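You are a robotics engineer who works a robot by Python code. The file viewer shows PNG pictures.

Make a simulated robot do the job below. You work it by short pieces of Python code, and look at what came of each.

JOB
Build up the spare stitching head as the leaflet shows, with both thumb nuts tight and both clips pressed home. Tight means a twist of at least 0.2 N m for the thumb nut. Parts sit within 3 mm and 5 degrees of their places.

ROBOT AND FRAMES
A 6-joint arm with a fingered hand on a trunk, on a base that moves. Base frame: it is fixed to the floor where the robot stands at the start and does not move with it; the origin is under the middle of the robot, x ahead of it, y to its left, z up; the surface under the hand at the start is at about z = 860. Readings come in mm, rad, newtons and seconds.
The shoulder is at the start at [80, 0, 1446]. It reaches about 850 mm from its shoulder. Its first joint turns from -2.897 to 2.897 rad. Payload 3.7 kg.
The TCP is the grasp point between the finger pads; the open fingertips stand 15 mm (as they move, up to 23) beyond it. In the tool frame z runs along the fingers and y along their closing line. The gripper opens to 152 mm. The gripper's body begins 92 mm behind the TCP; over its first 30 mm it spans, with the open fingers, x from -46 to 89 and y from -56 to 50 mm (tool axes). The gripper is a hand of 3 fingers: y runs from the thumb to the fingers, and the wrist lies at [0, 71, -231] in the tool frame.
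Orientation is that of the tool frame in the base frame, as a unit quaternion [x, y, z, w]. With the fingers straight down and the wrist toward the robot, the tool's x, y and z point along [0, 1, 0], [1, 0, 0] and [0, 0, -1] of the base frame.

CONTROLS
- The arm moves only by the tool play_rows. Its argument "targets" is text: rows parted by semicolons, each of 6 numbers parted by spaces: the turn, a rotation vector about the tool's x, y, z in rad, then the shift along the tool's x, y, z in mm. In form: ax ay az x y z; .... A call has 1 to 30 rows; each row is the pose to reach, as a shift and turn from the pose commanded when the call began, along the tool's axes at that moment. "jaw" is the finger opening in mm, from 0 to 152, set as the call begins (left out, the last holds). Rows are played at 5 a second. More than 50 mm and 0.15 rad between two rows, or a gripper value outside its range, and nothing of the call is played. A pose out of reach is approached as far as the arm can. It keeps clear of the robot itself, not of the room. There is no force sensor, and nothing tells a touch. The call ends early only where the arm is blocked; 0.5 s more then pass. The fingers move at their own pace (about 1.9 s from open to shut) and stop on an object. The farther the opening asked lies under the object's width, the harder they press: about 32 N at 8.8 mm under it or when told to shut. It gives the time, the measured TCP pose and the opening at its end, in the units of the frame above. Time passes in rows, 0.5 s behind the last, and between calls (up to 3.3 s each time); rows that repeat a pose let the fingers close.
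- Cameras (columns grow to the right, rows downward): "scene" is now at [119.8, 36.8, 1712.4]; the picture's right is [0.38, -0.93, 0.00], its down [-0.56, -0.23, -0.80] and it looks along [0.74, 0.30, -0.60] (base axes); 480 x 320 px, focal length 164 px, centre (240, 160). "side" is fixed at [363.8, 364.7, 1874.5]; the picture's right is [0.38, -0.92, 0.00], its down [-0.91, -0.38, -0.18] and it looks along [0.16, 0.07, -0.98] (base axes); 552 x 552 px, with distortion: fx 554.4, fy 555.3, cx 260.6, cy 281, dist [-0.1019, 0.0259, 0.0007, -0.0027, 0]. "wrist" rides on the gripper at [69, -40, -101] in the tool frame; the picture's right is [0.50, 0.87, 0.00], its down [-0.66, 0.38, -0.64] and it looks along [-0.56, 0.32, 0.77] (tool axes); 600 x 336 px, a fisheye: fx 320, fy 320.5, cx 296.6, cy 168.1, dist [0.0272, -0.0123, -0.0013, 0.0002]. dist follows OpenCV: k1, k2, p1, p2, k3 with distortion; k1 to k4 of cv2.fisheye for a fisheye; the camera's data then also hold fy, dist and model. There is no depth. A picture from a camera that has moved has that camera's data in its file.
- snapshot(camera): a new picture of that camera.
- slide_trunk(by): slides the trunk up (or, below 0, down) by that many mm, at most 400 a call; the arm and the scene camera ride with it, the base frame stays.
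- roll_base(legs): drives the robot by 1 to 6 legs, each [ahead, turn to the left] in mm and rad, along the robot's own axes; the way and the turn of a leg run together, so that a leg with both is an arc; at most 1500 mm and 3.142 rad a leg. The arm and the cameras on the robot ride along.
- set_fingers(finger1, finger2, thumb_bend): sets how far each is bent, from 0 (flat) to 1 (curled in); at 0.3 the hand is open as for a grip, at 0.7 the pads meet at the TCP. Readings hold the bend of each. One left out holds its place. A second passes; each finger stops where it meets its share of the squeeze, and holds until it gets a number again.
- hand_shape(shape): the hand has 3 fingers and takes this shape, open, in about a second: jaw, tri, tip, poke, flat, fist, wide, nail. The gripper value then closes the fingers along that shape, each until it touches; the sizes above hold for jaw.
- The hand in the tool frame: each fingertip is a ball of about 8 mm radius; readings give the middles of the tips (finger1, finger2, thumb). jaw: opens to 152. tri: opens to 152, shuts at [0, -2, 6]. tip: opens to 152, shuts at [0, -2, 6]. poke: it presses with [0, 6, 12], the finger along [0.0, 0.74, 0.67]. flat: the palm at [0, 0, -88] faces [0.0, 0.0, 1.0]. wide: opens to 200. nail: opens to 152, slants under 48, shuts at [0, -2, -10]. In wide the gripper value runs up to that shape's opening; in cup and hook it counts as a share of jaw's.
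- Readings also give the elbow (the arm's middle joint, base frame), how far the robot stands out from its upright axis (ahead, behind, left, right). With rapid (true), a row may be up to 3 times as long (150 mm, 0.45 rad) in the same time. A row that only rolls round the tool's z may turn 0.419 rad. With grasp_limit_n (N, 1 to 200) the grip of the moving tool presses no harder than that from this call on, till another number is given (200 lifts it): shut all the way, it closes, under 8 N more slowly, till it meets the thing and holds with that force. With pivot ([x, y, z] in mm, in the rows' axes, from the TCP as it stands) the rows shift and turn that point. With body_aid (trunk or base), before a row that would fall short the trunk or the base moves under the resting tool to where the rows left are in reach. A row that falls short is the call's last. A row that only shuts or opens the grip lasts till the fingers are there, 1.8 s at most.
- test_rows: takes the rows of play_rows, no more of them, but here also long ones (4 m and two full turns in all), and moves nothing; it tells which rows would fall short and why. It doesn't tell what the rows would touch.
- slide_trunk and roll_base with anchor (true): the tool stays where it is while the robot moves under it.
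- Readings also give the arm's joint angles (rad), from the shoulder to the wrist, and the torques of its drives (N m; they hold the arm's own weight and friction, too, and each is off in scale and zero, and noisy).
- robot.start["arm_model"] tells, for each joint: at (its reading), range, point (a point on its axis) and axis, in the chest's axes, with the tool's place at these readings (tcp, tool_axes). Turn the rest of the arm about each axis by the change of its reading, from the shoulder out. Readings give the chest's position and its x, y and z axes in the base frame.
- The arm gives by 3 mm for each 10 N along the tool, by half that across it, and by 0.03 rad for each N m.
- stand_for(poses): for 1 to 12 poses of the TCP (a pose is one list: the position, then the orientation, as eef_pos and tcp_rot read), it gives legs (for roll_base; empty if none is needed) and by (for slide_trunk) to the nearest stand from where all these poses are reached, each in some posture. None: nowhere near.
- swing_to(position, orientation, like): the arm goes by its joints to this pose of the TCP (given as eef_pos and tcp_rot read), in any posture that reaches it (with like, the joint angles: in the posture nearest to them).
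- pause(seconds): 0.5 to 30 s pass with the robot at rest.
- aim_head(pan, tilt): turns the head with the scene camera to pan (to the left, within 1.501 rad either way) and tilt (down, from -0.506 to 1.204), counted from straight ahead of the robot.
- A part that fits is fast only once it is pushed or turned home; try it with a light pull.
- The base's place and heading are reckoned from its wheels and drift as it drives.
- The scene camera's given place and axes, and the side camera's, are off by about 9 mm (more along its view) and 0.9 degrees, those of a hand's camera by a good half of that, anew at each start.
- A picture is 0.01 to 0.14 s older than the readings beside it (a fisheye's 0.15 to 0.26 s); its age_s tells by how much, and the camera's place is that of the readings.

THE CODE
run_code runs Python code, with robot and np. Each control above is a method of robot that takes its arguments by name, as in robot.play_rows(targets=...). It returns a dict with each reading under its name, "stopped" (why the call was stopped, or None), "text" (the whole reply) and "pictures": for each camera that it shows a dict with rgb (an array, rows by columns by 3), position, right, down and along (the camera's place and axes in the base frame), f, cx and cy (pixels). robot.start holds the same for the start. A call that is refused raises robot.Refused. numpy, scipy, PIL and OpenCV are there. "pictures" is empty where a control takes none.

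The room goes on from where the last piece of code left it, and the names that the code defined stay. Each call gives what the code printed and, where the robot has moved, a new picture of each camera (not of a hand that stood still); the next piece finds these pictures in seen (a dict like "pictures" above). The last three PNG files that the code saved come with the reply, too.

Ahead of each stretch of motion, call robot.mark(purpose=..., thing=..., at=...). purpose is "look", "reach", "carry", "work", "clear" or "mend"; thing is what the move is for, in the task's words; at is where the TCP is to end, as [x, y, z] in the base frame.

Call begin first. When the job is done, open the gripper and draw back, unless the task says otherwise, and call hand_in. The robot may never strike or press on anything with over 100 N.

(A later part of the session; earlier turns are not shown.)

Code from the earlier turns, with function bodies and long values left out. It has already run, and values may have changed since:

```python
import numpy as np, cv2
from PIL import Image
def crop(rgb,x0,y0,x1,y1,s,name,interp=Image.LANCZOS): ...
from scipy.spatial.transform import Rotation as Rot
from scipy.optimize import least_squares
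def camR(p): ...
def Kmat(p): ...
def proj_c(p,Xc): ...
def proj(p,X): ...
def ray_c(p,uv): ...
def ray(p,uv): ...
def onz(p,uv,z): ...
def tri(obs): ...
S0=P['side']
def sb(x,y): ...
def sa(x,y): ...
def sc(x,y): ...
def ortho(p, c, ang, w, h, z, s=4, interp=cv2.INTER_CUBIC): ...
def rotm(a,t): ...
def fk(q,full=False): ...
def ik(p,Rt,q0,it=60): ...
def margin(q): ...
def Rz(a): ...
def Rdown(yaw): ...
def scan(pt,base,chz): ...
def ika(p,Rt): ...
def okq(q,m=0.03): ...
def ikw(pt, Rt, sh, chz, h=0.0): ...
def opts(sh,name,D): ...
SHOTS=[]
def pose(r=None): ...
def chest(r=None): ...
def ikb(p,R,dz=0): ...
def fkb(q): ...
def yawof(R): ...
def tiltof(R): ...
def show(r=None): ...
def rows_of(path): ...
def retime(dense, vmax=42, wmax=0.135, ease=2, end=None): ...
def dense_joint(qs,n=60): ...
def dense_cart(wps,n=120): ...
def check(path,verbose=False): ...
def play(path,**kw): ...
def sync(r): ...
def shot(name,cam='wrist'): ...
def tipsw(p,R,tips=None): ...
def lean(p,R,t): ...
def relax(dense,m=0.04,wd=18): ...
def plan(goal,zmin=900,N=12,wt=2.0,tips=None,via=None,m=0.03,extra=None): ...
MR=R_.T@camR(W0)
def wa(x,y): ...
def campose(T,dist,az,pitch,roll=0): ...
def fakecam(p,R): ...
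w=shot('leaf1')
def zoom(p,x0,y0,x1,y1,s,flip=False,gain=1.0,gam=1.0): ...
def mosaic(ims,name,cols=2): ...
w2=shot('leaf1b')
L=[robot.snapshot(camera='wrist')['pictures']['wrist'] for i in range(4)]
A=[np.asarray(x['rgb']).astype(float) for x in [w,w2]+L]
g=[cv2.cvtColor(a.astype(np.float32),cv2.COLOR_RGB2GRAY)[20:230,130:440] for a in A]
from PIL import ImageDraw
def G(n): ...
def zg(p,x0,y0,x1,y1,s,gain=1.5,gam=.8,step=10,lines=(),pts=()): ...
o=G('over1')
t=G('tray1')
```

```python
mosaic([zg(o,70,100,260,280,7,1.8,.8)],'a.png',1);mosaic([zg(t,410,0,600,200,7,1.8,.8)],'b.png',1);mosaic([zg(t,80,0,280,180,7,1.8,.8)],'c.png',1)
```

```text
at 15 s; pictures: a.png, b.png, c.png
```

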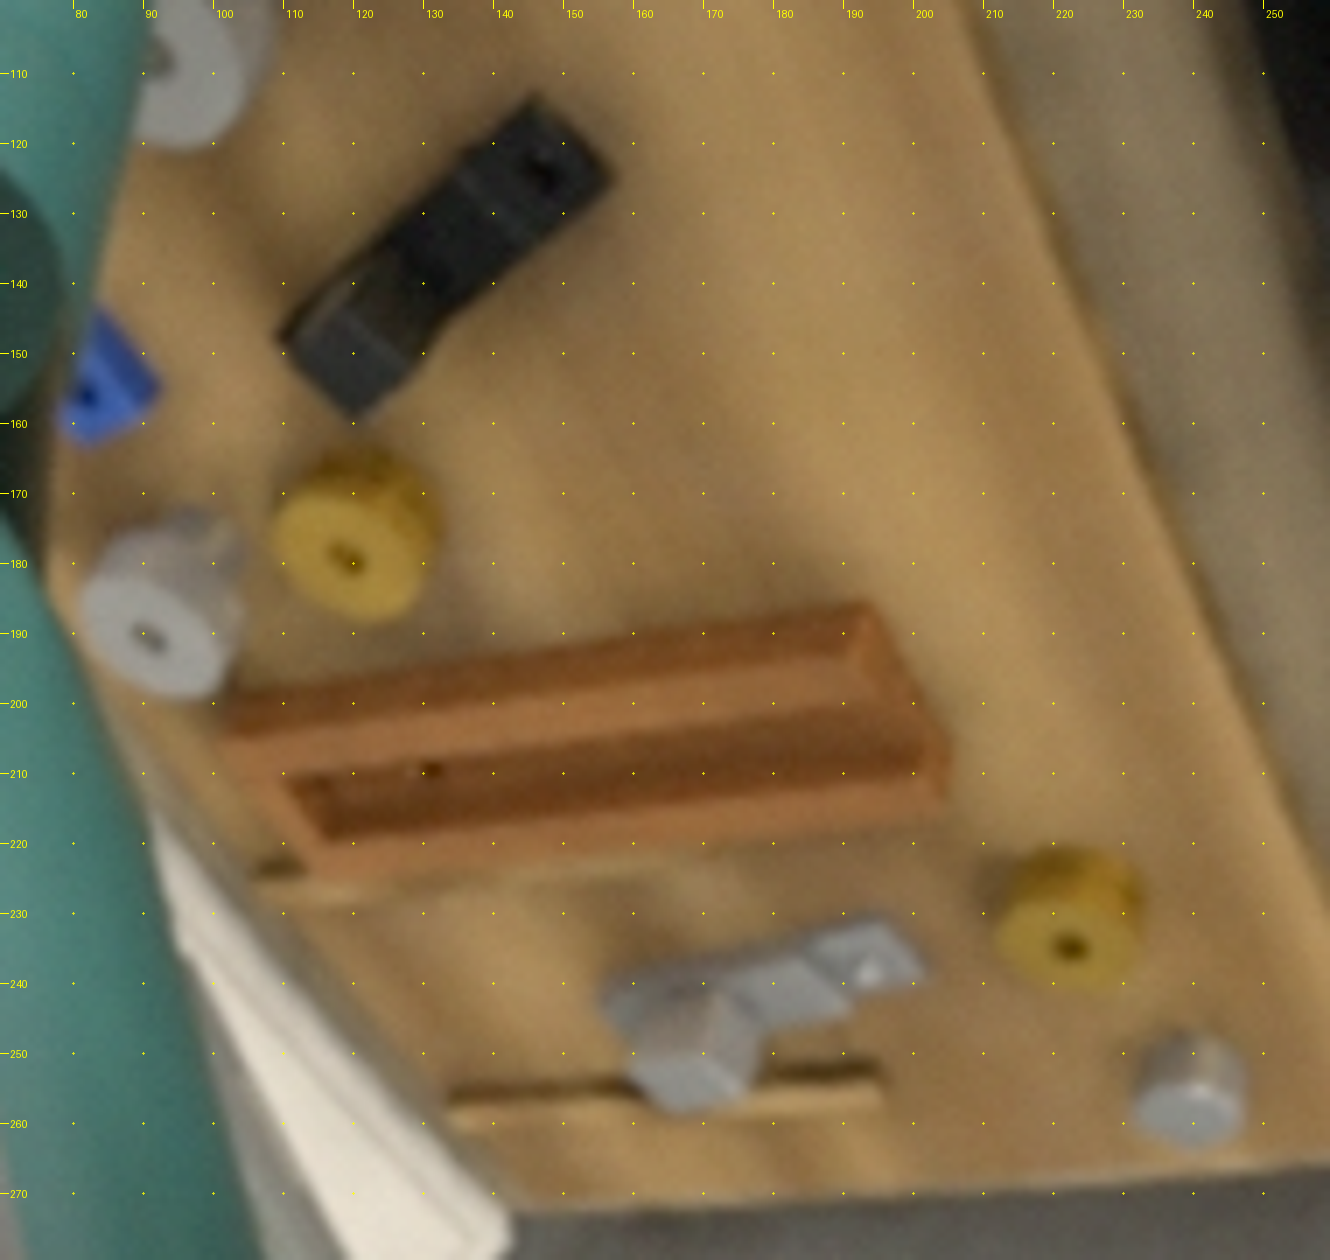

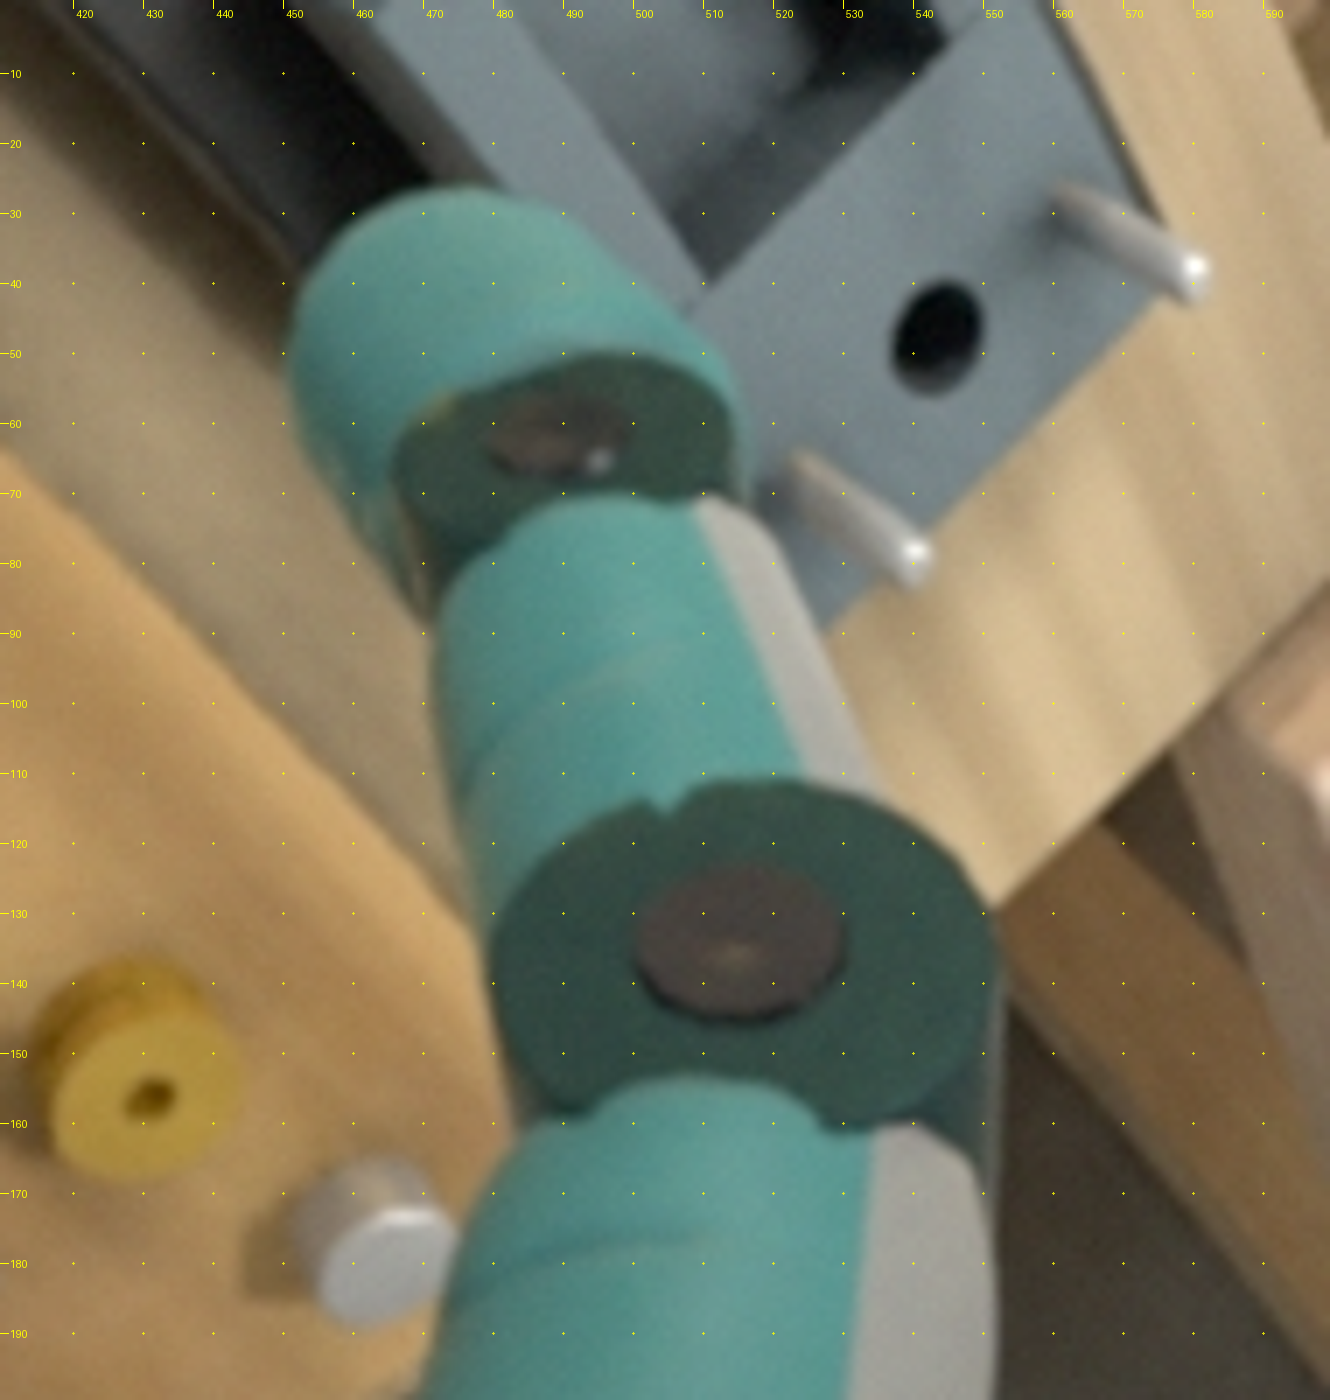

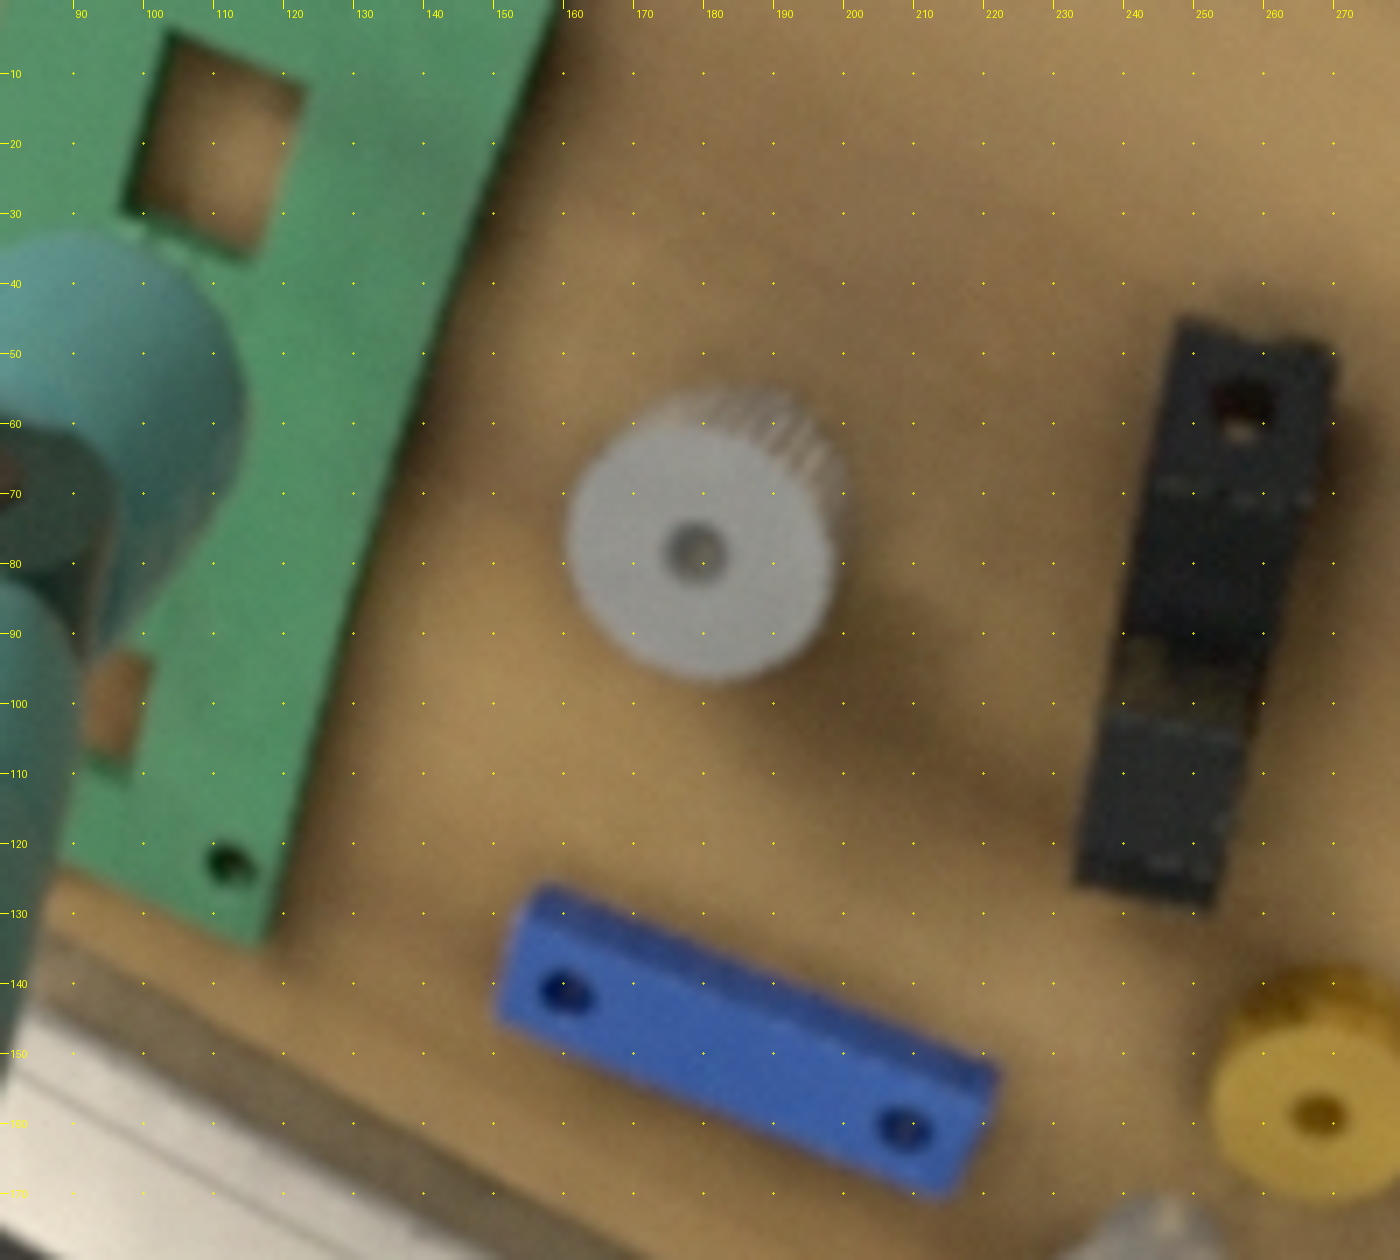

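```python
S0=dict(S0);S0['name']='side0';S0['cam']='side';SHOTS.append(S0)
OBS={}
def add(shotname,**kw):
    for k,v in kw.items(): OBS[(shotname,k)]=np.array(v,float)
add('over1',y1=(119,179.2),y2=(222.4,235),nut1=(90.7,190.6),blueL=(81.7,156),bkh=(146.8,124.3),ciR=(110.5,211.7),ciL=(116,220),cnR=(191,193.5),hole=(326.3,222.4),pA=(306.5,239.5),pB=(349.7,233.7),pkLf=(304.5,209),pkLn=(341.7,203.2),pin=(239,259),gh=(31.3,89.8),lfBL=(142.5,276.5),
    r2=(281.3,18.7),r1=(291.3,64.5),st2=(268.5,117),st1=(349.5,206),pc=(306.2,117.5),pkRf=(274,90.7),pkRn=(323,82.3))
add('tray1',y1=(268,159),y2=(431,156.3),nut1=(242.5,195.6),nut2=(178.9,78.6),blueL=(208.8,160.9),blueR=(160.5,141.3),bkh=(256.9,58),ciR=(279.7,211.8),ciL=(294.5,219),cnR=(365.5,117),hole=(543.5,47.8),pA=(540,79),pB=(580,38.5),pkLf=(511,40.3),pkLn=(545,5.5),pin=(464.5,180.5),gh=(112.7,123.2),lfBL=(360,275.3))
add('side0',y1=sb(593,357),y2=sb(281,505),nut1=sb(613,258),nut2=sb(810,462),blueL=sb(701,298),blueR=sb(813,303),hole=sb(253,822),pA=sb(264,761),pB=sb(238,878),pin=sb(153,490),gh=sb(926,300),lfBL=sa(52,720),r2=sb(819,939),r1=sb(735,922),st2=sb(645,835),st1=sb(336,906),pc=sb(572,895))
CAL=dict(m=np.zeros(6),s=np.zeros(6),d={})
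def cam(p,m=None,s=None,d=None):
    if isinstance(p,str):p=G(p)
    c=dict(p);R=camR(p)
    if p['cam']=='wrist':
        m=CAL['m'] if m is None else m;d=CAL['d'].get(p['name'],np.zeros(6)) if d is None else d
        Rt=R@MR.T;pt=p['position']-Rt@MT0
        Rt=Rot.from_rotvec(d[3:]).as_matrix()@Rt;pt=pt+d[:3]
        c['tp'],c['tR']=pt,Rt
        pos=pt+Rt@(MT0+m[:3]);R=Rt@Rot.from_rotvec(m[3:]).as_matrix()@MR
    else:
        s=CAL['s'] if s is None else s;pos=p['position']+s[:3];R=Rot.from_rotvec(s[3:]).as_matrix()@R
    c.update(position=pos,right=R[:,0],down=R[:,1],along=R[:,2]);return c
MT0=np.array([69.3,-40.0,-100.7])
def bundle(sp=0.3,sr=0.0006,verbose=True,extra=None):
    from scipy.sparse import lil_matrix
    cnt={}
    for (s,k) in OBS: cnt.setdefault(k,[]).append(s)
    names=[k for k in cnt if len(cnt[k])>1];shots=sorted({s for s,k in OBS});ws=[s for s in shots if G(s)['cam']=='wrist']
    X0=np.array([tri([(cam(s),OBS[s,k]) for s in cnt[k]])[0] for k in names]);ix={k:i for i,k in enumerate(names)}
    per={s:[k for k in names if (s,k) in OBS] for s in shots}
    def un(x): return x[:6],x[6:12],{s:x[12+6*i:18+6*i] for i,s in enumerate(ws)},x[12+6*len(ws):].reshape(-1,3)
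    def res(x):
        m,sd,d,X=un(x);r=[m/([5]*3+[.01]*3),sd/([15]*3+[.02]*3)]+[d[s]/([sp]*3+[sr]*3) for s in ws]
        if extra: r.append(extra(m))
        for s in shots:
            if not per[s]: continue
            c=cam(G(s),m,sd,d.get(s));r.append((proj(c,X[[ix[k] for k in per[s]]])-np.array([OBS[s,k] for k in per[s]])).ravel()/0.35)
        return np.concatenate(r)
    x0=np.r_[CAL['m'],CAL['s'],np.zeros(6*len(ws)),X0.ravel()]
    sol=least_squares(res,x0,loss='soft_l1',f_scale=2.0,x_scale='jac',max_nfev=40);m,sd,d,X=un(sol.x);CAL.update(m=m,s=sd,d=d)
    C=np.linalg.inv(sol.jac.T@sol.jac);sg=np.sqrt(np.diag(C))
    print('mount',m[:3],np.degrees(m[3:]),'+-',sg[:3],np.degrees(sg[3:6]));print('side',sd[:3],np.degrees(sd[3:]))
    for s in shots:
        if not per[s]: continue
        e=proj(cam(s),X[[ix[k] for k in per[s]]])-np.array([OBS[s,k] for k in per[s]])
        print(s,len(e),'rms %.2f'%np.sqrt((e**2).mean()),d[s][:3] if s in d else '',np.degrees(d[s][3:]) if s in d else '',[(k,x.round(1).tolist()) for k,x in zip(per[s],e) if np.abs(x).max()>0.9][:6])
    return dict(zip(names,X))
PT=bundle()
for k,v in PT.items(): print(k,v)
```

```text
mount [-0.69  1.68 -1.19] [-0.68  0.37 -0.02] +- [1.85 2.59 4.94] [0.2  0.16 0.49]
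side [ 15.2   -1.99 -11.53] [-0.74  0.22  0.25]
over1 21 rms 0.30 [-0.01  0.01  0.15] [-0.01 -0.01  0.02] [('ciR', [-1.1, -0.0]), ('lfBL', [1.0, -0.6])]
side0 17 rms 0.13   []
tray1 18 rms 0.25 [ 0.   -0.01 -0.15] [ 0.01  0.   -0.02] [('lfBL', [-0.3, 1.1])]
y1 [676.59 422.15 885.83]
y2 [580.12 504.61 887.62]
nut1 [711.42 428.92 896.01]
blueL [714.42 393.83 882.02]
bkh [626.95 362.33 881.4 ]
ciR [708.34 468.32 888.61]
ciL [709.19 487.3  884.45]
cnR [600.52 440.31 887.47]
hole [468.9  465.96 903.07]
pA [488.55 469.3  921.37]
pB [448.47 461.75 921.58]
pkLf [490.46 445.97 903.01]
pkLn [456.22 439.42 902.92]
pin [567.46 549.23 889.47]
gh [748.42 315.94 876.94]
lfBL [735.57 637.14 870.15]
r2 [505.29 270.64 921.9 ]
r1 [500.04 299.42 921.29]
st2 [516.2  338.93 917.02]
st1 [452.29 427.12 918.32]
pc [489.56 353.91 893.75]
nut2 [668.99 334.24 891.64]
blueR [729.32 355.07 880.75]
at 15 s; pictures: none, as the robot has not moved
```

```python
src=r'''
from scipy.ndimage import map_coordinates, gaussian_filter
def B(x0,x1,y0,y1,z0,z1,sub=False): return ('b',x0,x1,y0,y1,z0,z1,sub)
def C(x,y,r,z0,z1,sub=False): return ('c',x,y,r,z0,z1,sub)
def inside(S,X):
    m=np.zeros(X.shape[:-1],bool);x,y,z=X[...,0],X[...,1],X[...,2]
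    for s in S:
        if s[0]=='b': k=(x>s[1])&(x<s[2])&(y>s[3])&(y<s[4])&(z>s[5])&(z<s[6])
        else: k=((x-s[1])**2+(y-s[2])**2<s[3]**2)&(z>s[4])&(z<s[5])
        m=(m&~k) if s[-1] else (m|k)
    return m
def samples(S,cl,cnt=None,step=1.5):
    # points, tangents, two normals; cnt fixes the counts
    Pn=[];T=[];N1=[];N2=[];K=[];out=[];it=iter(cnt) if cnt is not None else None
    def num(L):
        n=next(it) if it else max(3,int(L/step));out.append(n);return n
    E=np.eye(3)
    for si,s in enumerate(S):
        if s[0]=='b':
            lim=np.array(s[1:7],float).reshape(3,2)
            for a in range(3):
                b,c=(a+1)%3,(a+2)%3;n=num(lim[a,1]-lim[a,0]);t=lim[a,0]+(lim[a,1]-lim[a,0])*(np.arange(n)+1)/(n+1)
                for i in (0,1):
                    for j in (0,1):
                        X=np.zeros((n,3));X[:,a]=t;X[:,b]=lim[b,i];X[:,c]=lim[c,j]
                        Pn.append(X);T.append(np.tile(E[a],(n,1)));N1.append(np.tile(E[b],(n,1)));N2.append(np.tile(E[c],(n,1)));K.append(np.zeros(n))
        else:
            _,x,y,r,z0,z1,sub=s;n=num(max(2*np.pi*r,16*step));a=np.arange(n)*2*np.pi/n;rad=np.c_[np.cos(a),np.sin(a),0*a]
            for z in (z0,z1):
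                Pn.append(rad*r+[x,y,z]);T.append(np.c_[-rad[:,1],rad[:,0],0*a]);N1.append(rad);N2.append(np.tile(E[2],(n,1)));K.append(np.zeros(n))
            if not sub:
                n=num(z1-z0);d=cl[:2]-[x,y];D=np.linalg.norm(d);a0=np.arctan2(d[1],d[0]);da=np.arccos(min(r/D,1))
                for sg in (1,-1):
                    v=np.array([np.cos(a0+sg*da),np.sin(a0+sg*da),0]);X=v*r+[x,y,0]+np.outer(z0+(z1-z0)*(np.arange(n)+1)/(n+1),E[2])
                    Pn.append(X);T.append(np.tile(E[2],(n,1)));N1.append(np.tile(v,(n,1)));N2.append(np.tile(np.cross(E[2],v),(n,1)));K.append(np.ones(n))
    return np.vstack(Pn),np.vstack(T),np.vstack(N1),np.vstack(N2),np.concatenate(K),out
def ppose(P):
    R=Rz(np.radians(P['yaw']))@Rot.from_rotvec(np.radians([P.get('rx',0),P.get('ry',0),0])).as_matrix();return np.array([P['x'],P['y'],P['z']]),R
def fingermask(p):
    if 'fm' in p: return p['fm']
    a=gaussian_filter(np.asarray(p['rgb']).astype(float),(1,1,0));r,g,b=a[...,0],a[...,1],a[...,2]
    m=(g>r*1.35+2)&(b>g*0.78)&(b<g*1.06)
    m=cv2.morphologyEx(m.astype(np.uint8),cv2.MORPH_OPEN,np.ones((5,5),np.uint8));m=cv2.morphologyEx(m,cv2.MORPH_CLOSE,np.ones((15,15),np.uint8))
    m=cv2.dilate(m,np.ones((7,7),np.uint8))>0
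    if p['cam']!='wrist': m[:]=False
    return m
def visible(model,P,c,occl=(),step=1.5):
    t,R=ppose(P);S=model(P);cl=R.T@(c['position']-t);X,T,N1,N2,K,cnt=samples(S,cl,None,step);e=0.08
    k=sum(inside(S,X+e*(a*N1+b*N2)).astype(int) for a in(1,-1) for b in(1,-1))
    ok=((k==1)|(k==3))&(K==0)|((K==1)&(k==2))
    idx=np.where(ok)[0];d=cl-X[idx];d/=np.linalg.norm(d,axis=1)[:,None];ts=np.r_[np.arange(0.35,8,0.3),np.arange(8,70,0.8)]
    Y=(X[idx]+(K[idx]*0.15)[:,None]*N1[idx])[:,None]+d[:,None]*ts[None,:,None];hid=inside(S,Y).any(1)
    for m2,P2 in occl:
        t2,R2=ppose(P2);hid|=inside(m2(P2),((Y@R.T+t)-t2)@R2).any(1)
    idx=idx[~hid];uv=proj(c,X[idx]@R.T+t);u2=proj(c,(X[idx]+0.2*T[idx])@R.T+t);tg=u2-uv;ln_=np.linalg.norm(tg,axis=1);tg/=ln_[:,None]+1e-12
    H,W=c['rgb'].shape[:2];ins=(uv[:,0]>4)&(uv[:,0]<W-5)&(uv[:,1]>4)&(uv[:,1]<H-5)
    ins[ins]&=~fingermask(c)[uv[ins,1].astype(int),uv[ins,0].astype(int)]
    for poly in c.get('excl',()):
        ins&=np.array([cv2.pointPolygonTest(np.array(poly,np.float32),(float(a),float(b)),False)<0 for a,b in uv],bool)
    return idx[ins],uv[ins],tg[ins],cnt
def findedge(c,uv,tg,rng):
    a=np.asarray(c['rgb']).astype(float);n=np.c_[-tg[:,1],tg[:,0]];s=np.arange(-rng-1,rng+1.01,0.25);pr=0
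    for o_ in (-1,0,1):
        Q=(uv+o_*tg)[:,None]+n[:,None]*s[None,:,None];pr=pr+np.stack([map_coordinates(a[...,k],[Q[...,1],Q[...,0]],order=1,mode='nearest') for k in range(3)],-1)/3
    pr=gaussian_filter(pr,(0,2,0),mode='nearest');g=np.linalg.norm(np.gradient(pr,0.25,axis=1),axis=2)
    pk=np.zeros_like(g,bool);pk[:,4:-4]=(g[:,4:-4]>=g[:,3:-5])&(g[:,4:-4]>g[:,5:-3])
    sc_=np.where(pk,np.minimum(g,12)*np.exp(-0.5*(s/(rng*0.7))**2),0);i=sc_.argmax(1);j=np.arange(len(i));ok=pk[j,i];i=np.clip(i,1,len(s)-2)
    den=g[j,i-1]-2*g[j,i]+g[j,i+1];off=s[i]+0.25*np.clip(0.5*(g[j,i-1]-g[j,i+1])/np.where(den<0,den,-1),-1,1)
    return uv+n*off[:,None],n,np.where(ok,g[j,i],0)
def match(model,P,c,rng,occl=(),gmin=2.0,step=1.5):
    idx,uv,tg,cnt=visible(model,P,c,occl,step)
    if len(idx)==0: return None
    e,n,g=findedge(c,uv,tg,rng)
    # drop samples with a parallel model edge very near
    from scipy.spatial import cKDTree
    w=np.clip(g/6,0,1)*(g>gmin)
    for a,b in cKDTree(uv).query_pairs(3.0):
        dd=abs((uv[a]-uv[b])@n[a])
        if abs(tg[a]@tg[b])>0.9 and 0.7<dd<2.4: w[a]*=0.6;w[b]*=0.6
    k=w>0;return dict(idx=idx[k],e=e[k],n=n[k],w=w[k],cnt=cnt)
def eres(model,P,c,m):
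    t,R=ppose(P);X=samples(model(P),R.T@(c['position']-t),m['cnt'])[0][m['idx']]
    return ((proj(c,X@R.T+t)-m['e'])*m['n']).sum(1)*m['w']
def fit(model,P,free,cams,rngs=(4,3,2,1.5,1.5),occl=(),prior=None,verbose=True,gmin=2.0,step=1.5):
    P=dict(P);P0=dict(P);free=free.split() if isinstance(free,str) else free;cams=[cam(c) if isinstance(c,str) else c for c in cams]
    for rng in rngs:
        M=[(c,match(model,P,c,rng,occl,gmin,step)) for c in cams];M=[(c,m) for c,m in M if m and len(m['idx'])]
        def res(x):
            Q=dict(P);Q.update(zip(free,x));pr=np.array([(Q[k]-P0[k])/(prior or {}).get(k,6.0)*0.6 for k in free])
            return np.concatenate([eres(model,Q,c,m) for c,m in M]+[pr])
        s=least_squares(res,[P[k] for k in free],loss='cauchy',f_scale=max(0.35,rng/5),diff_step=None,max_nfev=12);P.update(zip(free,map(float,s.x)))
    if verbose:
        sg=np.sqrt(np.diag(np.linalg.pinv(s.jac.T@s.jac)))*0.6
        print(model.__name__,' '.join('%s=%.2f(%.2f)'%(k,P[k],e) for k,e in zip(free,sg)),'|',[(c['name'],len(m['idx']),round(float(np.median(np.abs(eres(model,P,c,m)))),2)) for c,m in M])
    return P
def over(c,items,box=None,s=None,gain=1.7,gam=.8,pad=14,size=800,step=0):
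    c=cam(c) if isinstance(c,str) else c;U=[visible(m,P,c,[it for it in items if it[1] is not P],0.8)[1] for m,P in items];A=np.vstack(U);H,W=c['rgb'].shape[:2]
    if box is None:
        if len(A)==0: return np.zeros((10,10,3),np.uint8)
        box=(max(0,int(A[:,0].min()-pad)),max(0,int(A[:,1].min()-pad)),min(W,int(A[:,0].max()+pad)),min(H,int(A[:,1].max()+pad)))
    s=s or size/max(box[2]-box[0],box[3]-box[1]);im=Image.fromarray(zg(c,*box,s,gain,gam,step));d=ImageDraw.Draw(im)
    for k,u in enumerate(U):
        for a,b in u:
            X,Y=(a+.5-box[0])*s,(b+.5-box[1])*s;d.rectangle([X-.6,Y-.6,X+.6,Y+.6],fill=[(255,0,255),(0,255,0),(0,255,255),(255,255,0),(255,0,0)][k%5])
    d.text((3,im.size[1]-12),c['name'],fill=(255,255,0));return np.array(im)
'''
open('fitlib.py','w').write(src);exec(src)
def body(P):
    g=P;w=g['W']/2;pw=g['pw']/2;pl=g['pl']/2;D=g['D']
    return [B(g['u0'],g['u1'],-w,w,-g['H'],0),B(-pl,pl,-pw,pw,-D,0,True),B(g['c0'],g['c1'],-w,w,-D,0,True),
      B(g['u0']-g['e'],g['u1']+g['e'],-w-g['e2'],w+g['e2'],-g['H']-g['H2'],-g['H']),
      C(g['hu'],0,g['hr'],-14,0,True),C(g['hu'],g['pv'],g['pr'],0,g['ph']),C(g['hu'],-g['pv'],g['pr'],0,g['ph']),
      C(g['s1u'],-g['sv'],g['sr'],0,g['sh']),C(g['s2u'],g['sv'],g['sr'],0,g['sh']),C(g['r1u'],0,g['rr'],0,g['rh']),C(g['r2u'],0,g['rr'],0,g['rh']),C(g['pcu'],g['pcv'],g['pcr'],-D,-D+g['pch'])]
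o=cam('over1')
cs=onz(o,[(274,90.7),(323,82.3),(304.5,209),(341.7,203.2)],903);ctr=cs.mean(0);uu=(cs[0]+cs[1]-cs[2]-cs[3]);yaw=np.degrees(np.arctan2(uu[1],uu[0]));print(cs,ctr,yaw)
Rb=Rz(np.radians(yaw))
for k in 'hole pA pB st1 st2 r1 r2 pc'.split(): print(k,Rb.T@(PT[k]-ctr))
print((onz(o,[(272,142),(286,139.5),(283,177),(295.5,175.5),(337,168),(349.5,166.5),(301.5,237),(355.5,229.5)],903)-ctr)@Rb)
print((onz(cam('side0'),[sb(222,737),sb(190,890),sb(875,872),sb(847,1030)],903)-ctr)@Rb,(onz(cam('side0'),[sb(182,690),sb(125,925),sb(930,850),sb(886,1088)],875)-ctr)@Rb)
```

```text
[[512.47 326.03 903.  ]
 [478.62 320.04 903.  ]
 [490.33 446.24 903.  ]
 [456.14 439.52 903.  ]] [484.39 382.96 903.  ] -79.45573334389745
hole [-84.43  -0.04   0.07]
pA [-84.12  19.89  18.37]
pB [-84.03 -20.89  18.58]
st1 [-49.29 -23.48  15.32]
st2 [49.11 23.21 14.02]
r1 [84.99  0.1  18.29]
r2 [114.25   0.    18.9 ]
pc [29.5  -0.23 -9.25]
[[  18.71   28.76    0.  ]
 [  18.8    17.68    0.  ]
 [ -18.25   28.26    0.  ]
 [ -18.75   17.62    0.  ]
 [ -17.67  -17.65    0.  ]
 [ -18.19  -28.12    0.  ]
 [-102.38   27.78    0.  ]
 [-102.78  -27.78    0.  ]]
[[-102.12   27.32    0.  ]
 [-100.86  -27.4     0.  ]
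 [ 131.27   29.49    0.  ]
 [ 132.15  -26.51    0.  ]] [[-123.13   44.91  -28.  ]
 [-123.63  -42.23  -28.  ]
 [ 153.13   45.52  -28.  ]
 [ 153.6   -41.39  -28.  ]]
at 15 s; pictures: none, as the robot has not moved
```

```python
PB=dict(x=484.39,y=382.96,z=903,yaw=-79.46,W=56,pw=35,pl=122,D=12,H=25,H2=10,u0=-102.5,u1=132,c0=-18.3,c1=18.7,e=20,e2=15,hu=-84.3,hr=5.7,pv=20.4,pr=2.5,ph=20,s1u=-49.2,s2u=49.2,sv=23.3,sr=3,sh=15,r1u=85,r2u=114.3,rr=3,rh=20,pcu=29.5,pcv=0,pcr=2.3,pch=4)
V=['over1','tray1','side0']
PB=fit(body,PB,[k for k in PB],V,rngs=(4,3,3,2,1.5,1.5))
def chan(P):
    l=P['L']/2;w=P['W']/2
    return [B(-l,l,-w,w,0,P['H']),B(-l-1,l-P['te'],-P['gw']/2,P['gw']/2,P['tf'],P['H'],True),C(P['hu'],0,P['hr'],0,P['tf'],True)]
PC=dict(x=657.5,y=466.5,z=875,yaw=10.6,L=120,W=33,H=12,gw=17,tf=3,te=7,hu=29.5,hr=3)
PC=fit(chan,PC,list(PC),V,rngs=(5,4,3,2,1.5,1.5))
mosaic([over(v,[(body,PB)]) for v in V],'a.png');mosaic([over(v,[(chan,PC)]) for v in V],'b.png')
```

```text
body x=484.42(0.03) y=382.90(0.09) z=903.06(0.12) yaw=-79.52(0.02) W=56.72(0.08) pw=35.02(0.11) pl=122.05(0.15) D=12.85(0.19) H=23.10(0.28) H2=0.75(1.36) u0=-102.16(0.13) u1=131.96(0.22) c0=-18.19(0.18) c1=18.34(0.19) e=22.03(0.18) e2=15.37(0.07) hu=-84.75(0.16) hr=5.83(0.13) pv=19.37(0.09) pr=1.90(0.08) ph=18.10(0.29) s1u=-49.09(0.26) s2u=49.29(0.20) sv=23.25(0.11) sr=2.57(0.08) sh=15.03(0.41) r1u=85.07(0.24) r2u=114.55(0.21) rr=2.52(0.08) rh=18.68(0.78) pcu=29.46(0.54) pcv=-0.50(0.17) pcr=2.12(0.15) pch=3.49(1.03) | [('over1', 1298, 0.18), ('tray1', 343, 0.22), ('side0', 1926, 0.13)]
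chan x=656.38(0.15) y=467.05(0.10) z=875.50(0.18) yaw=10.18(0.06) L=121.10(0.29) W=34.35(0.12) H=11.92(0.17) gw=16.36(0.11) tf=1.38(0.25) te=7.38(0.35) hu=30.39(0.40) hr=3.00(0.25) | [('over1', 558, 0.28), ('tray1', 577, 0.23), ('side0', 596, 0.19)]
at 15 s; pictures: a.png, b.png
```

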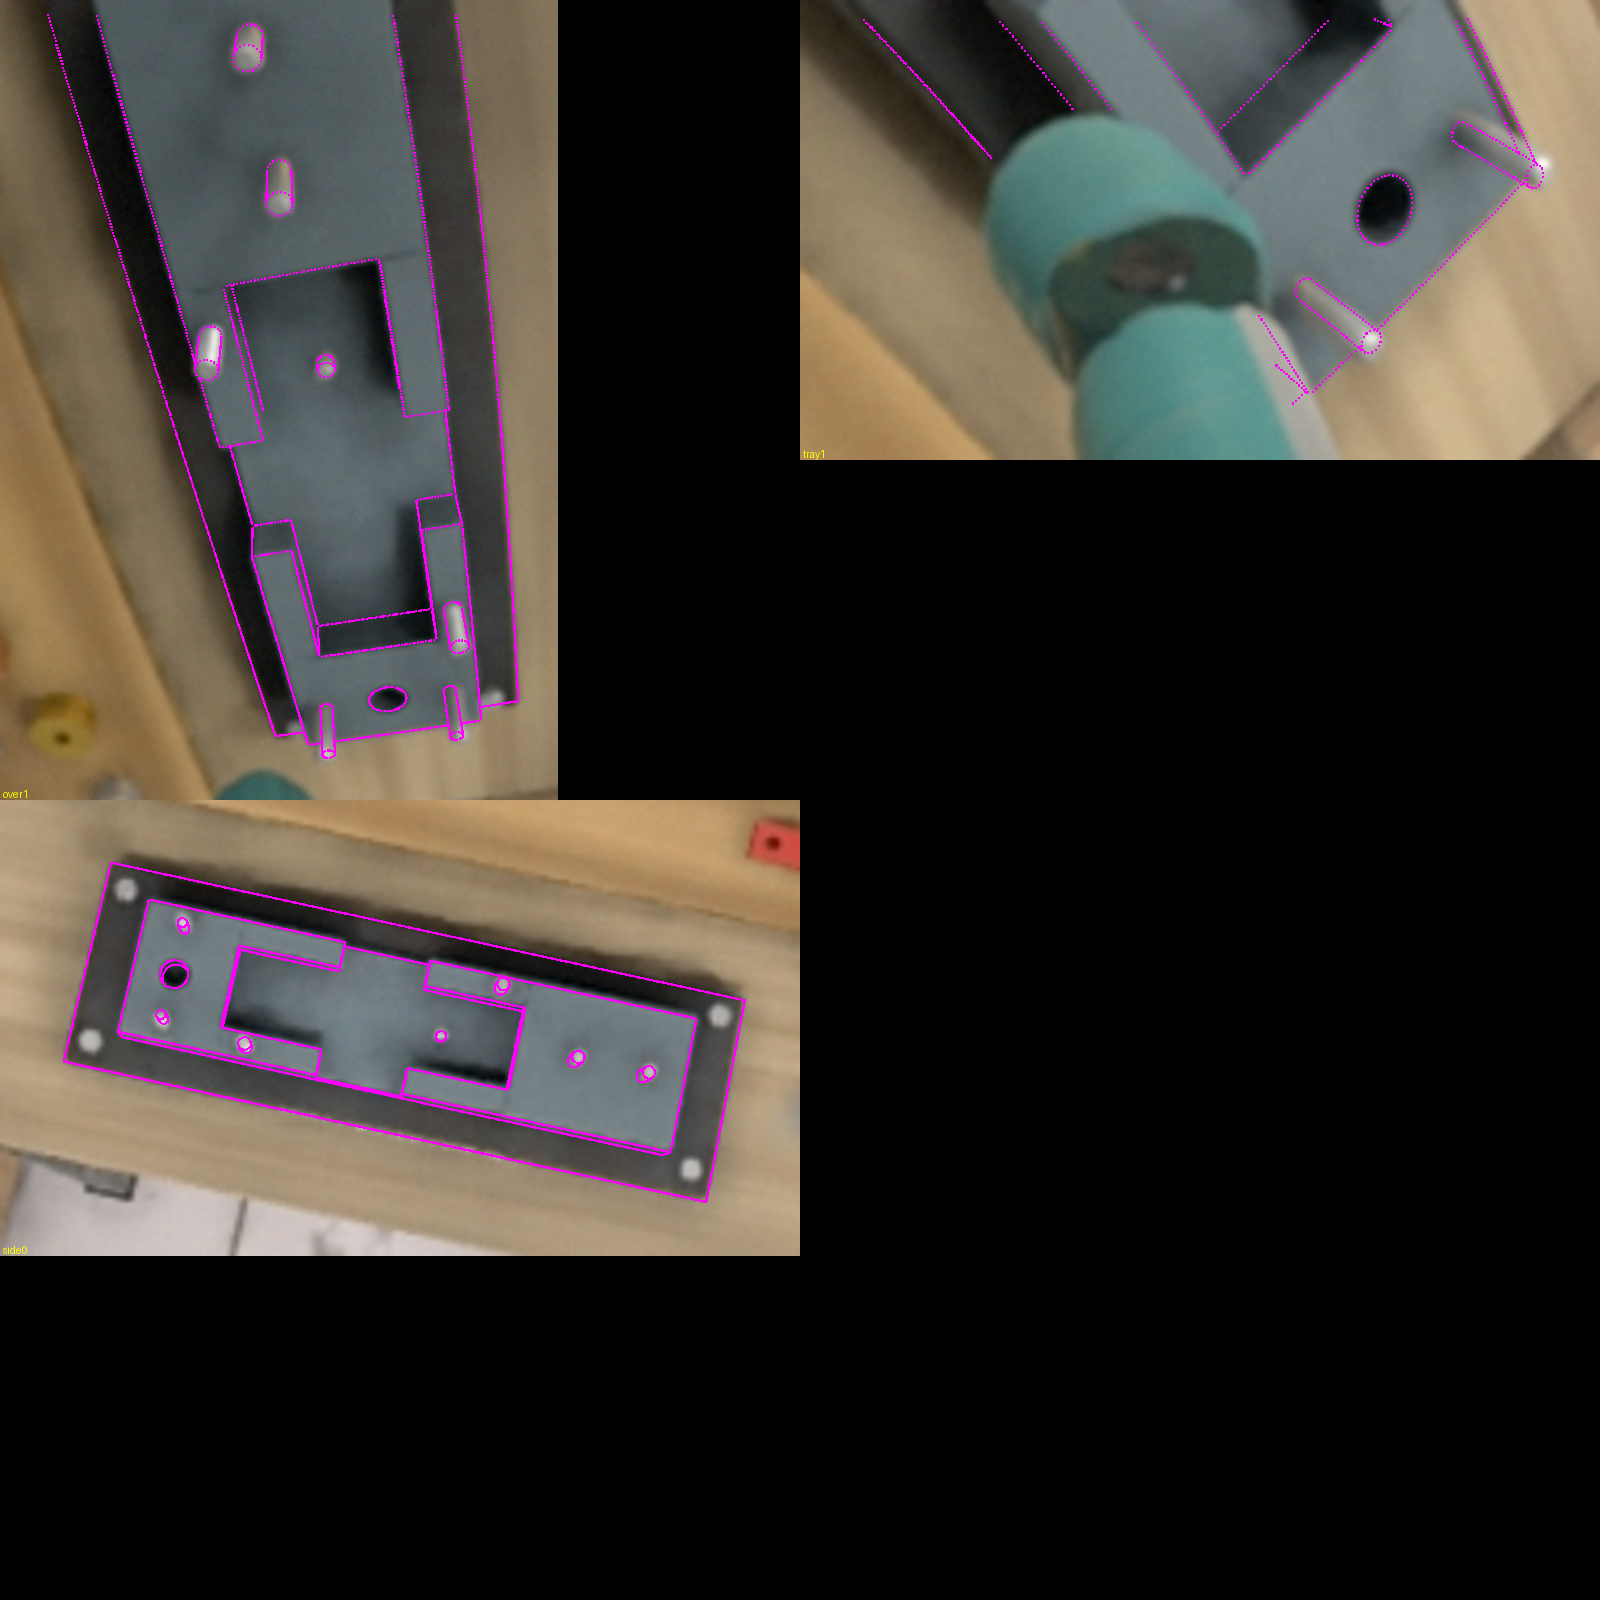

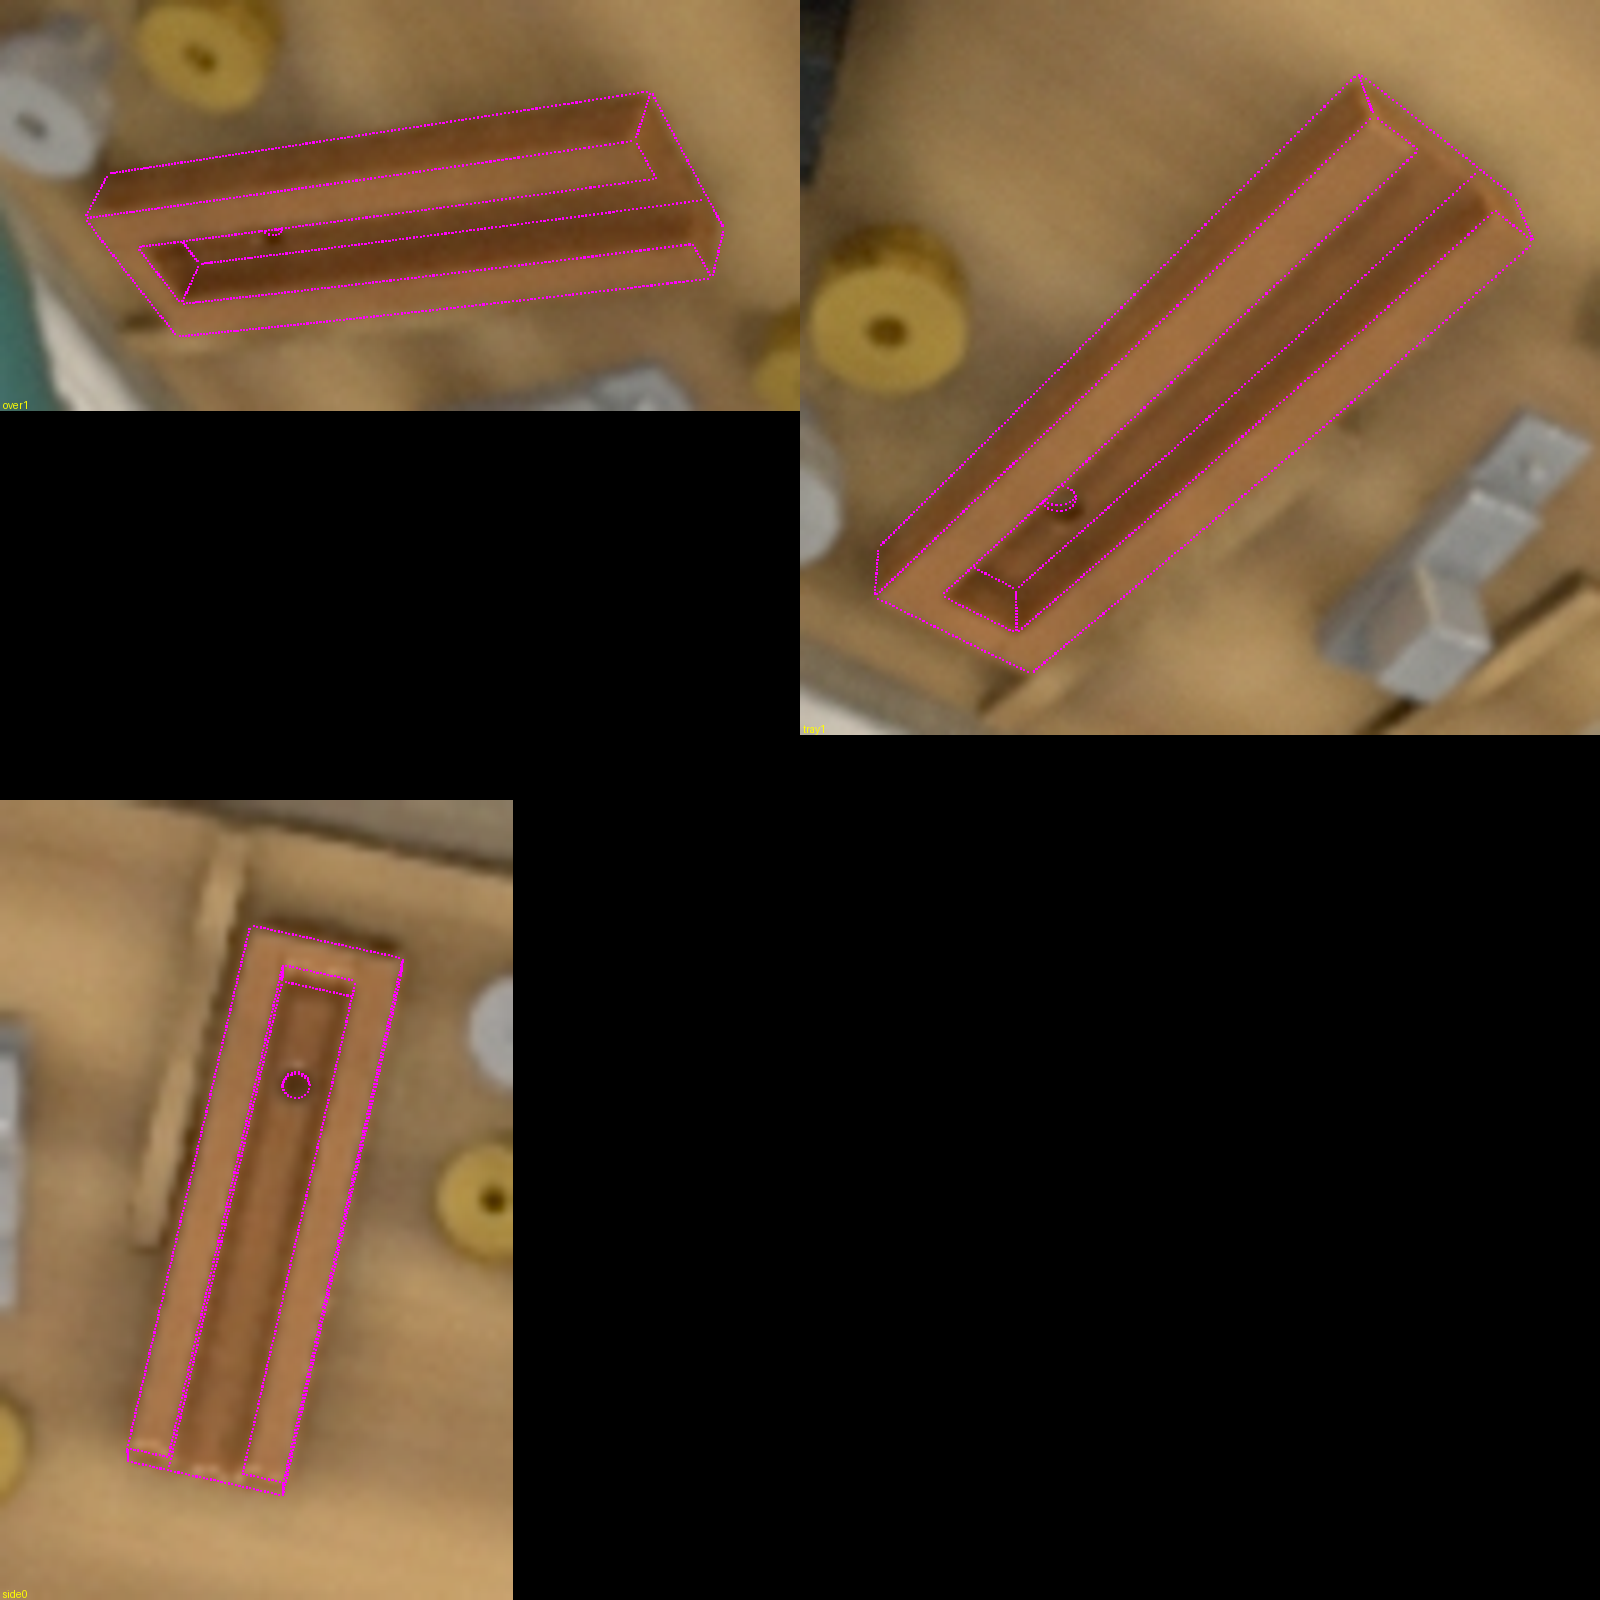

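```python
PC=fit(chan,dict(PC,tf=3.5),'x y z yaw L W H gw tf te hu hr',V,rngs=(1.5,1.5,1.2))
ZT=875.3
def box(P): return [B(-P['L']/2,P['L']/2,-P['W']/2,P['W']/2,0,P['H'])]
sd=cam('side0')
def seg(a,b,z):
    A=onz(sd,[sb(*a),sb(*b)],z);c=A.mean(0);d=A[1]-A[0];return dict(x=c[0],y=c[1],z=ZT,yaw=np.degrees(np.arctan2(d[1],d[0])),L=np.linalg.norm(d))
PR1=fit(box,dict(seg((205,348),(261,100),880),W=6,H=4),'x y yaw L W H z',V,rngs=(3,2,1.5,1.5))
PR2=fit(box,dict(seg((387,385),(436,140),880),W=PR1['W'],H=PR1['H']),'x y yaw L',V,rngs=(3,2,1.5,1.5),occl=[(chan,PC)])
def grey(P):
    l=P['L']/2;w=P['W']/2
    return [B(-l,l,-w,w,0,P['h1']),B(-l+P['t'],l,-w,w,0,P['h2']),B(P['a'],P['b'],-P['lw']/2,P['lw']/2,0,P['h3']),C(-l+P['pu'],0,P['pr'],0,P['ph'])]
PG=dict(seg((286,420),(293,255),880),W=15,h1=4,h2=8.5,h3=26,t=15,a=2,b=18,lw=15,pu=7.5,pr=1.7,ph=8)
def black(P):
    l=P['L']/2;w=P['W']/2
    return [B(-l,l,-w,w,P['h1'],P['h2']),B(-l+P['t'],l,-w,w,0,P['h2']),B(P['a'],P['b'],-P['lw']/2,P['lw']/2,0,P['h3']),C(-l+P['pu'],0,P['pr'],P['h1'],P['h2'],True)]
PK=dict(seg((697,560),(664,400),883),W=15,h1=4,h2=8.5,h3=26,t=15,a=5,b=18,lw=15,pu=7.5,pr=2.8)
def green(P):
    l=P['L']/2;w=P['W']/2;H=P['H']
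    return [B(-l,l,-w,w,0,H),B(P['a0'],P['a1'],-P['ww']/2,P['ww']/2,0,H,True),B(P['b0'],P['b1'],-P['ww']/2,P['ww']/2,0,H,True),C(P['hu'],P['hv'],P['hr'],0,H,True),C(-P['hu2'],-P['hv'],P['hr'],0,H,True)]
PP=dict(seg((968,593),(988,282),879),W=56,H=4,a0=24,a1=42,b0=-37,b1=-18,ww=16.5,hu=49.2,hu2=49.2,hv=23.2,hr=3.3)
PG=fit(grey,PG,list(PG),V,rngs=(5,4,3,2,1.5,1.5));PK=fit(black,PK,list(PK),V,rngs=(5,4,3,2,1.5,1.5),gmin=1);PP=fit(green,PP,list(PP),V,rngs=(4,3,2,1.5,1.5))
mosaic([over(v,[(grey,PG),(box,PR1),(box,PR2),(chan,PC)]) for v in V],'a.png');mosaic([over(v,[(black,PK)],gain=2.5,gam=.6) for v in V],'b.png');mosaic([over(v,[(green,PP)]) for v in V],'c.png')
```

```text
chan x=656.37(0.15) y=467.05(0.10) z=875.50(0.18) yaw=10.18(0.06) L=121.09(0.30) W=34.35(0.12) H=11.92(0.17) gw=16.37(0.11) tf=1.43(0.25) te=7.41(0.36) hu=30.45(0.40) hr=2.96(0.24) | [('over1', 549, 0.27), ('tray1', 568, 0.22), ('side0', 590, 0.18)]
box x=673.77(0.40) y=565.02(0.16) yaw=10.87(0.18) L=97.91(0.82) W=6.18(0.21) H=4.76(0.25) z=876.47(0.22) | [('over1', 192, 0.15), ('tray1', 159, 0.36), ('side0', 215, 0.18)]
box x=688.69(0.34) y=498.58(0.13) yaw=10.92(0.19) L=96.08(0.70) | [('over1', 89, 0.66), ('tray1', 64, 0.58), ('side0', 210, 0.18)]
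grey x=641.91(0.22) y=527.77(0.20) z=876.43(0.26) yaw=20.53(0.29) L=63.25(0.47) W=15.65(0.22) h1=3.71(0.35) h2=7.05(0.26) h3=22.03(0.29) t=14.77(0.43) a=1.79(0.32) b=18.77(0.51) lw=13.70(0.29) pu=6.82(0.52) pr=1.51(0.26) ph=7.32(0.56) | [('over1', 274, 0.26), ('tray1', 275, 0.24), ('side0', 293, 0.08)]
black x=647.31(0.17) y=375.59(0.12) z=878.93(1.13) yaw=32.99(0.15) L=62.63(0.29) W=15.69(0.09) h1=0.09(1.22) h2=0.63(1.20) h3=14.21(1.35) t=6.21(3.36) a=3.82(0.57) b=18.84(0.59) lw=15.07(0.26) pu=10.13(0.22) pr=1.10(0.12) | [('over1', 285, 0.12), ('tray1', 262, 0.19), ('side0', 320, 0.21)]
green x=706.75(6.00) y=279.81(6.00) z=875.30(6.00) yaw=17.11(6.00) L=119.21(6.00) W=56.00(6.00) H=4.00(6.00) a0=24.00(6.00) a1=42.00(6.00) b0=-37.00(6.00) b1=-18.00(6.00) ww=16.50(6.00) hu=49.20(6.00) hu2=49.20(6.00) hv=23.20(6.00) hr=3.30(6.00) | []
at 15 s; pictures: a.png, b.png, c.png
```

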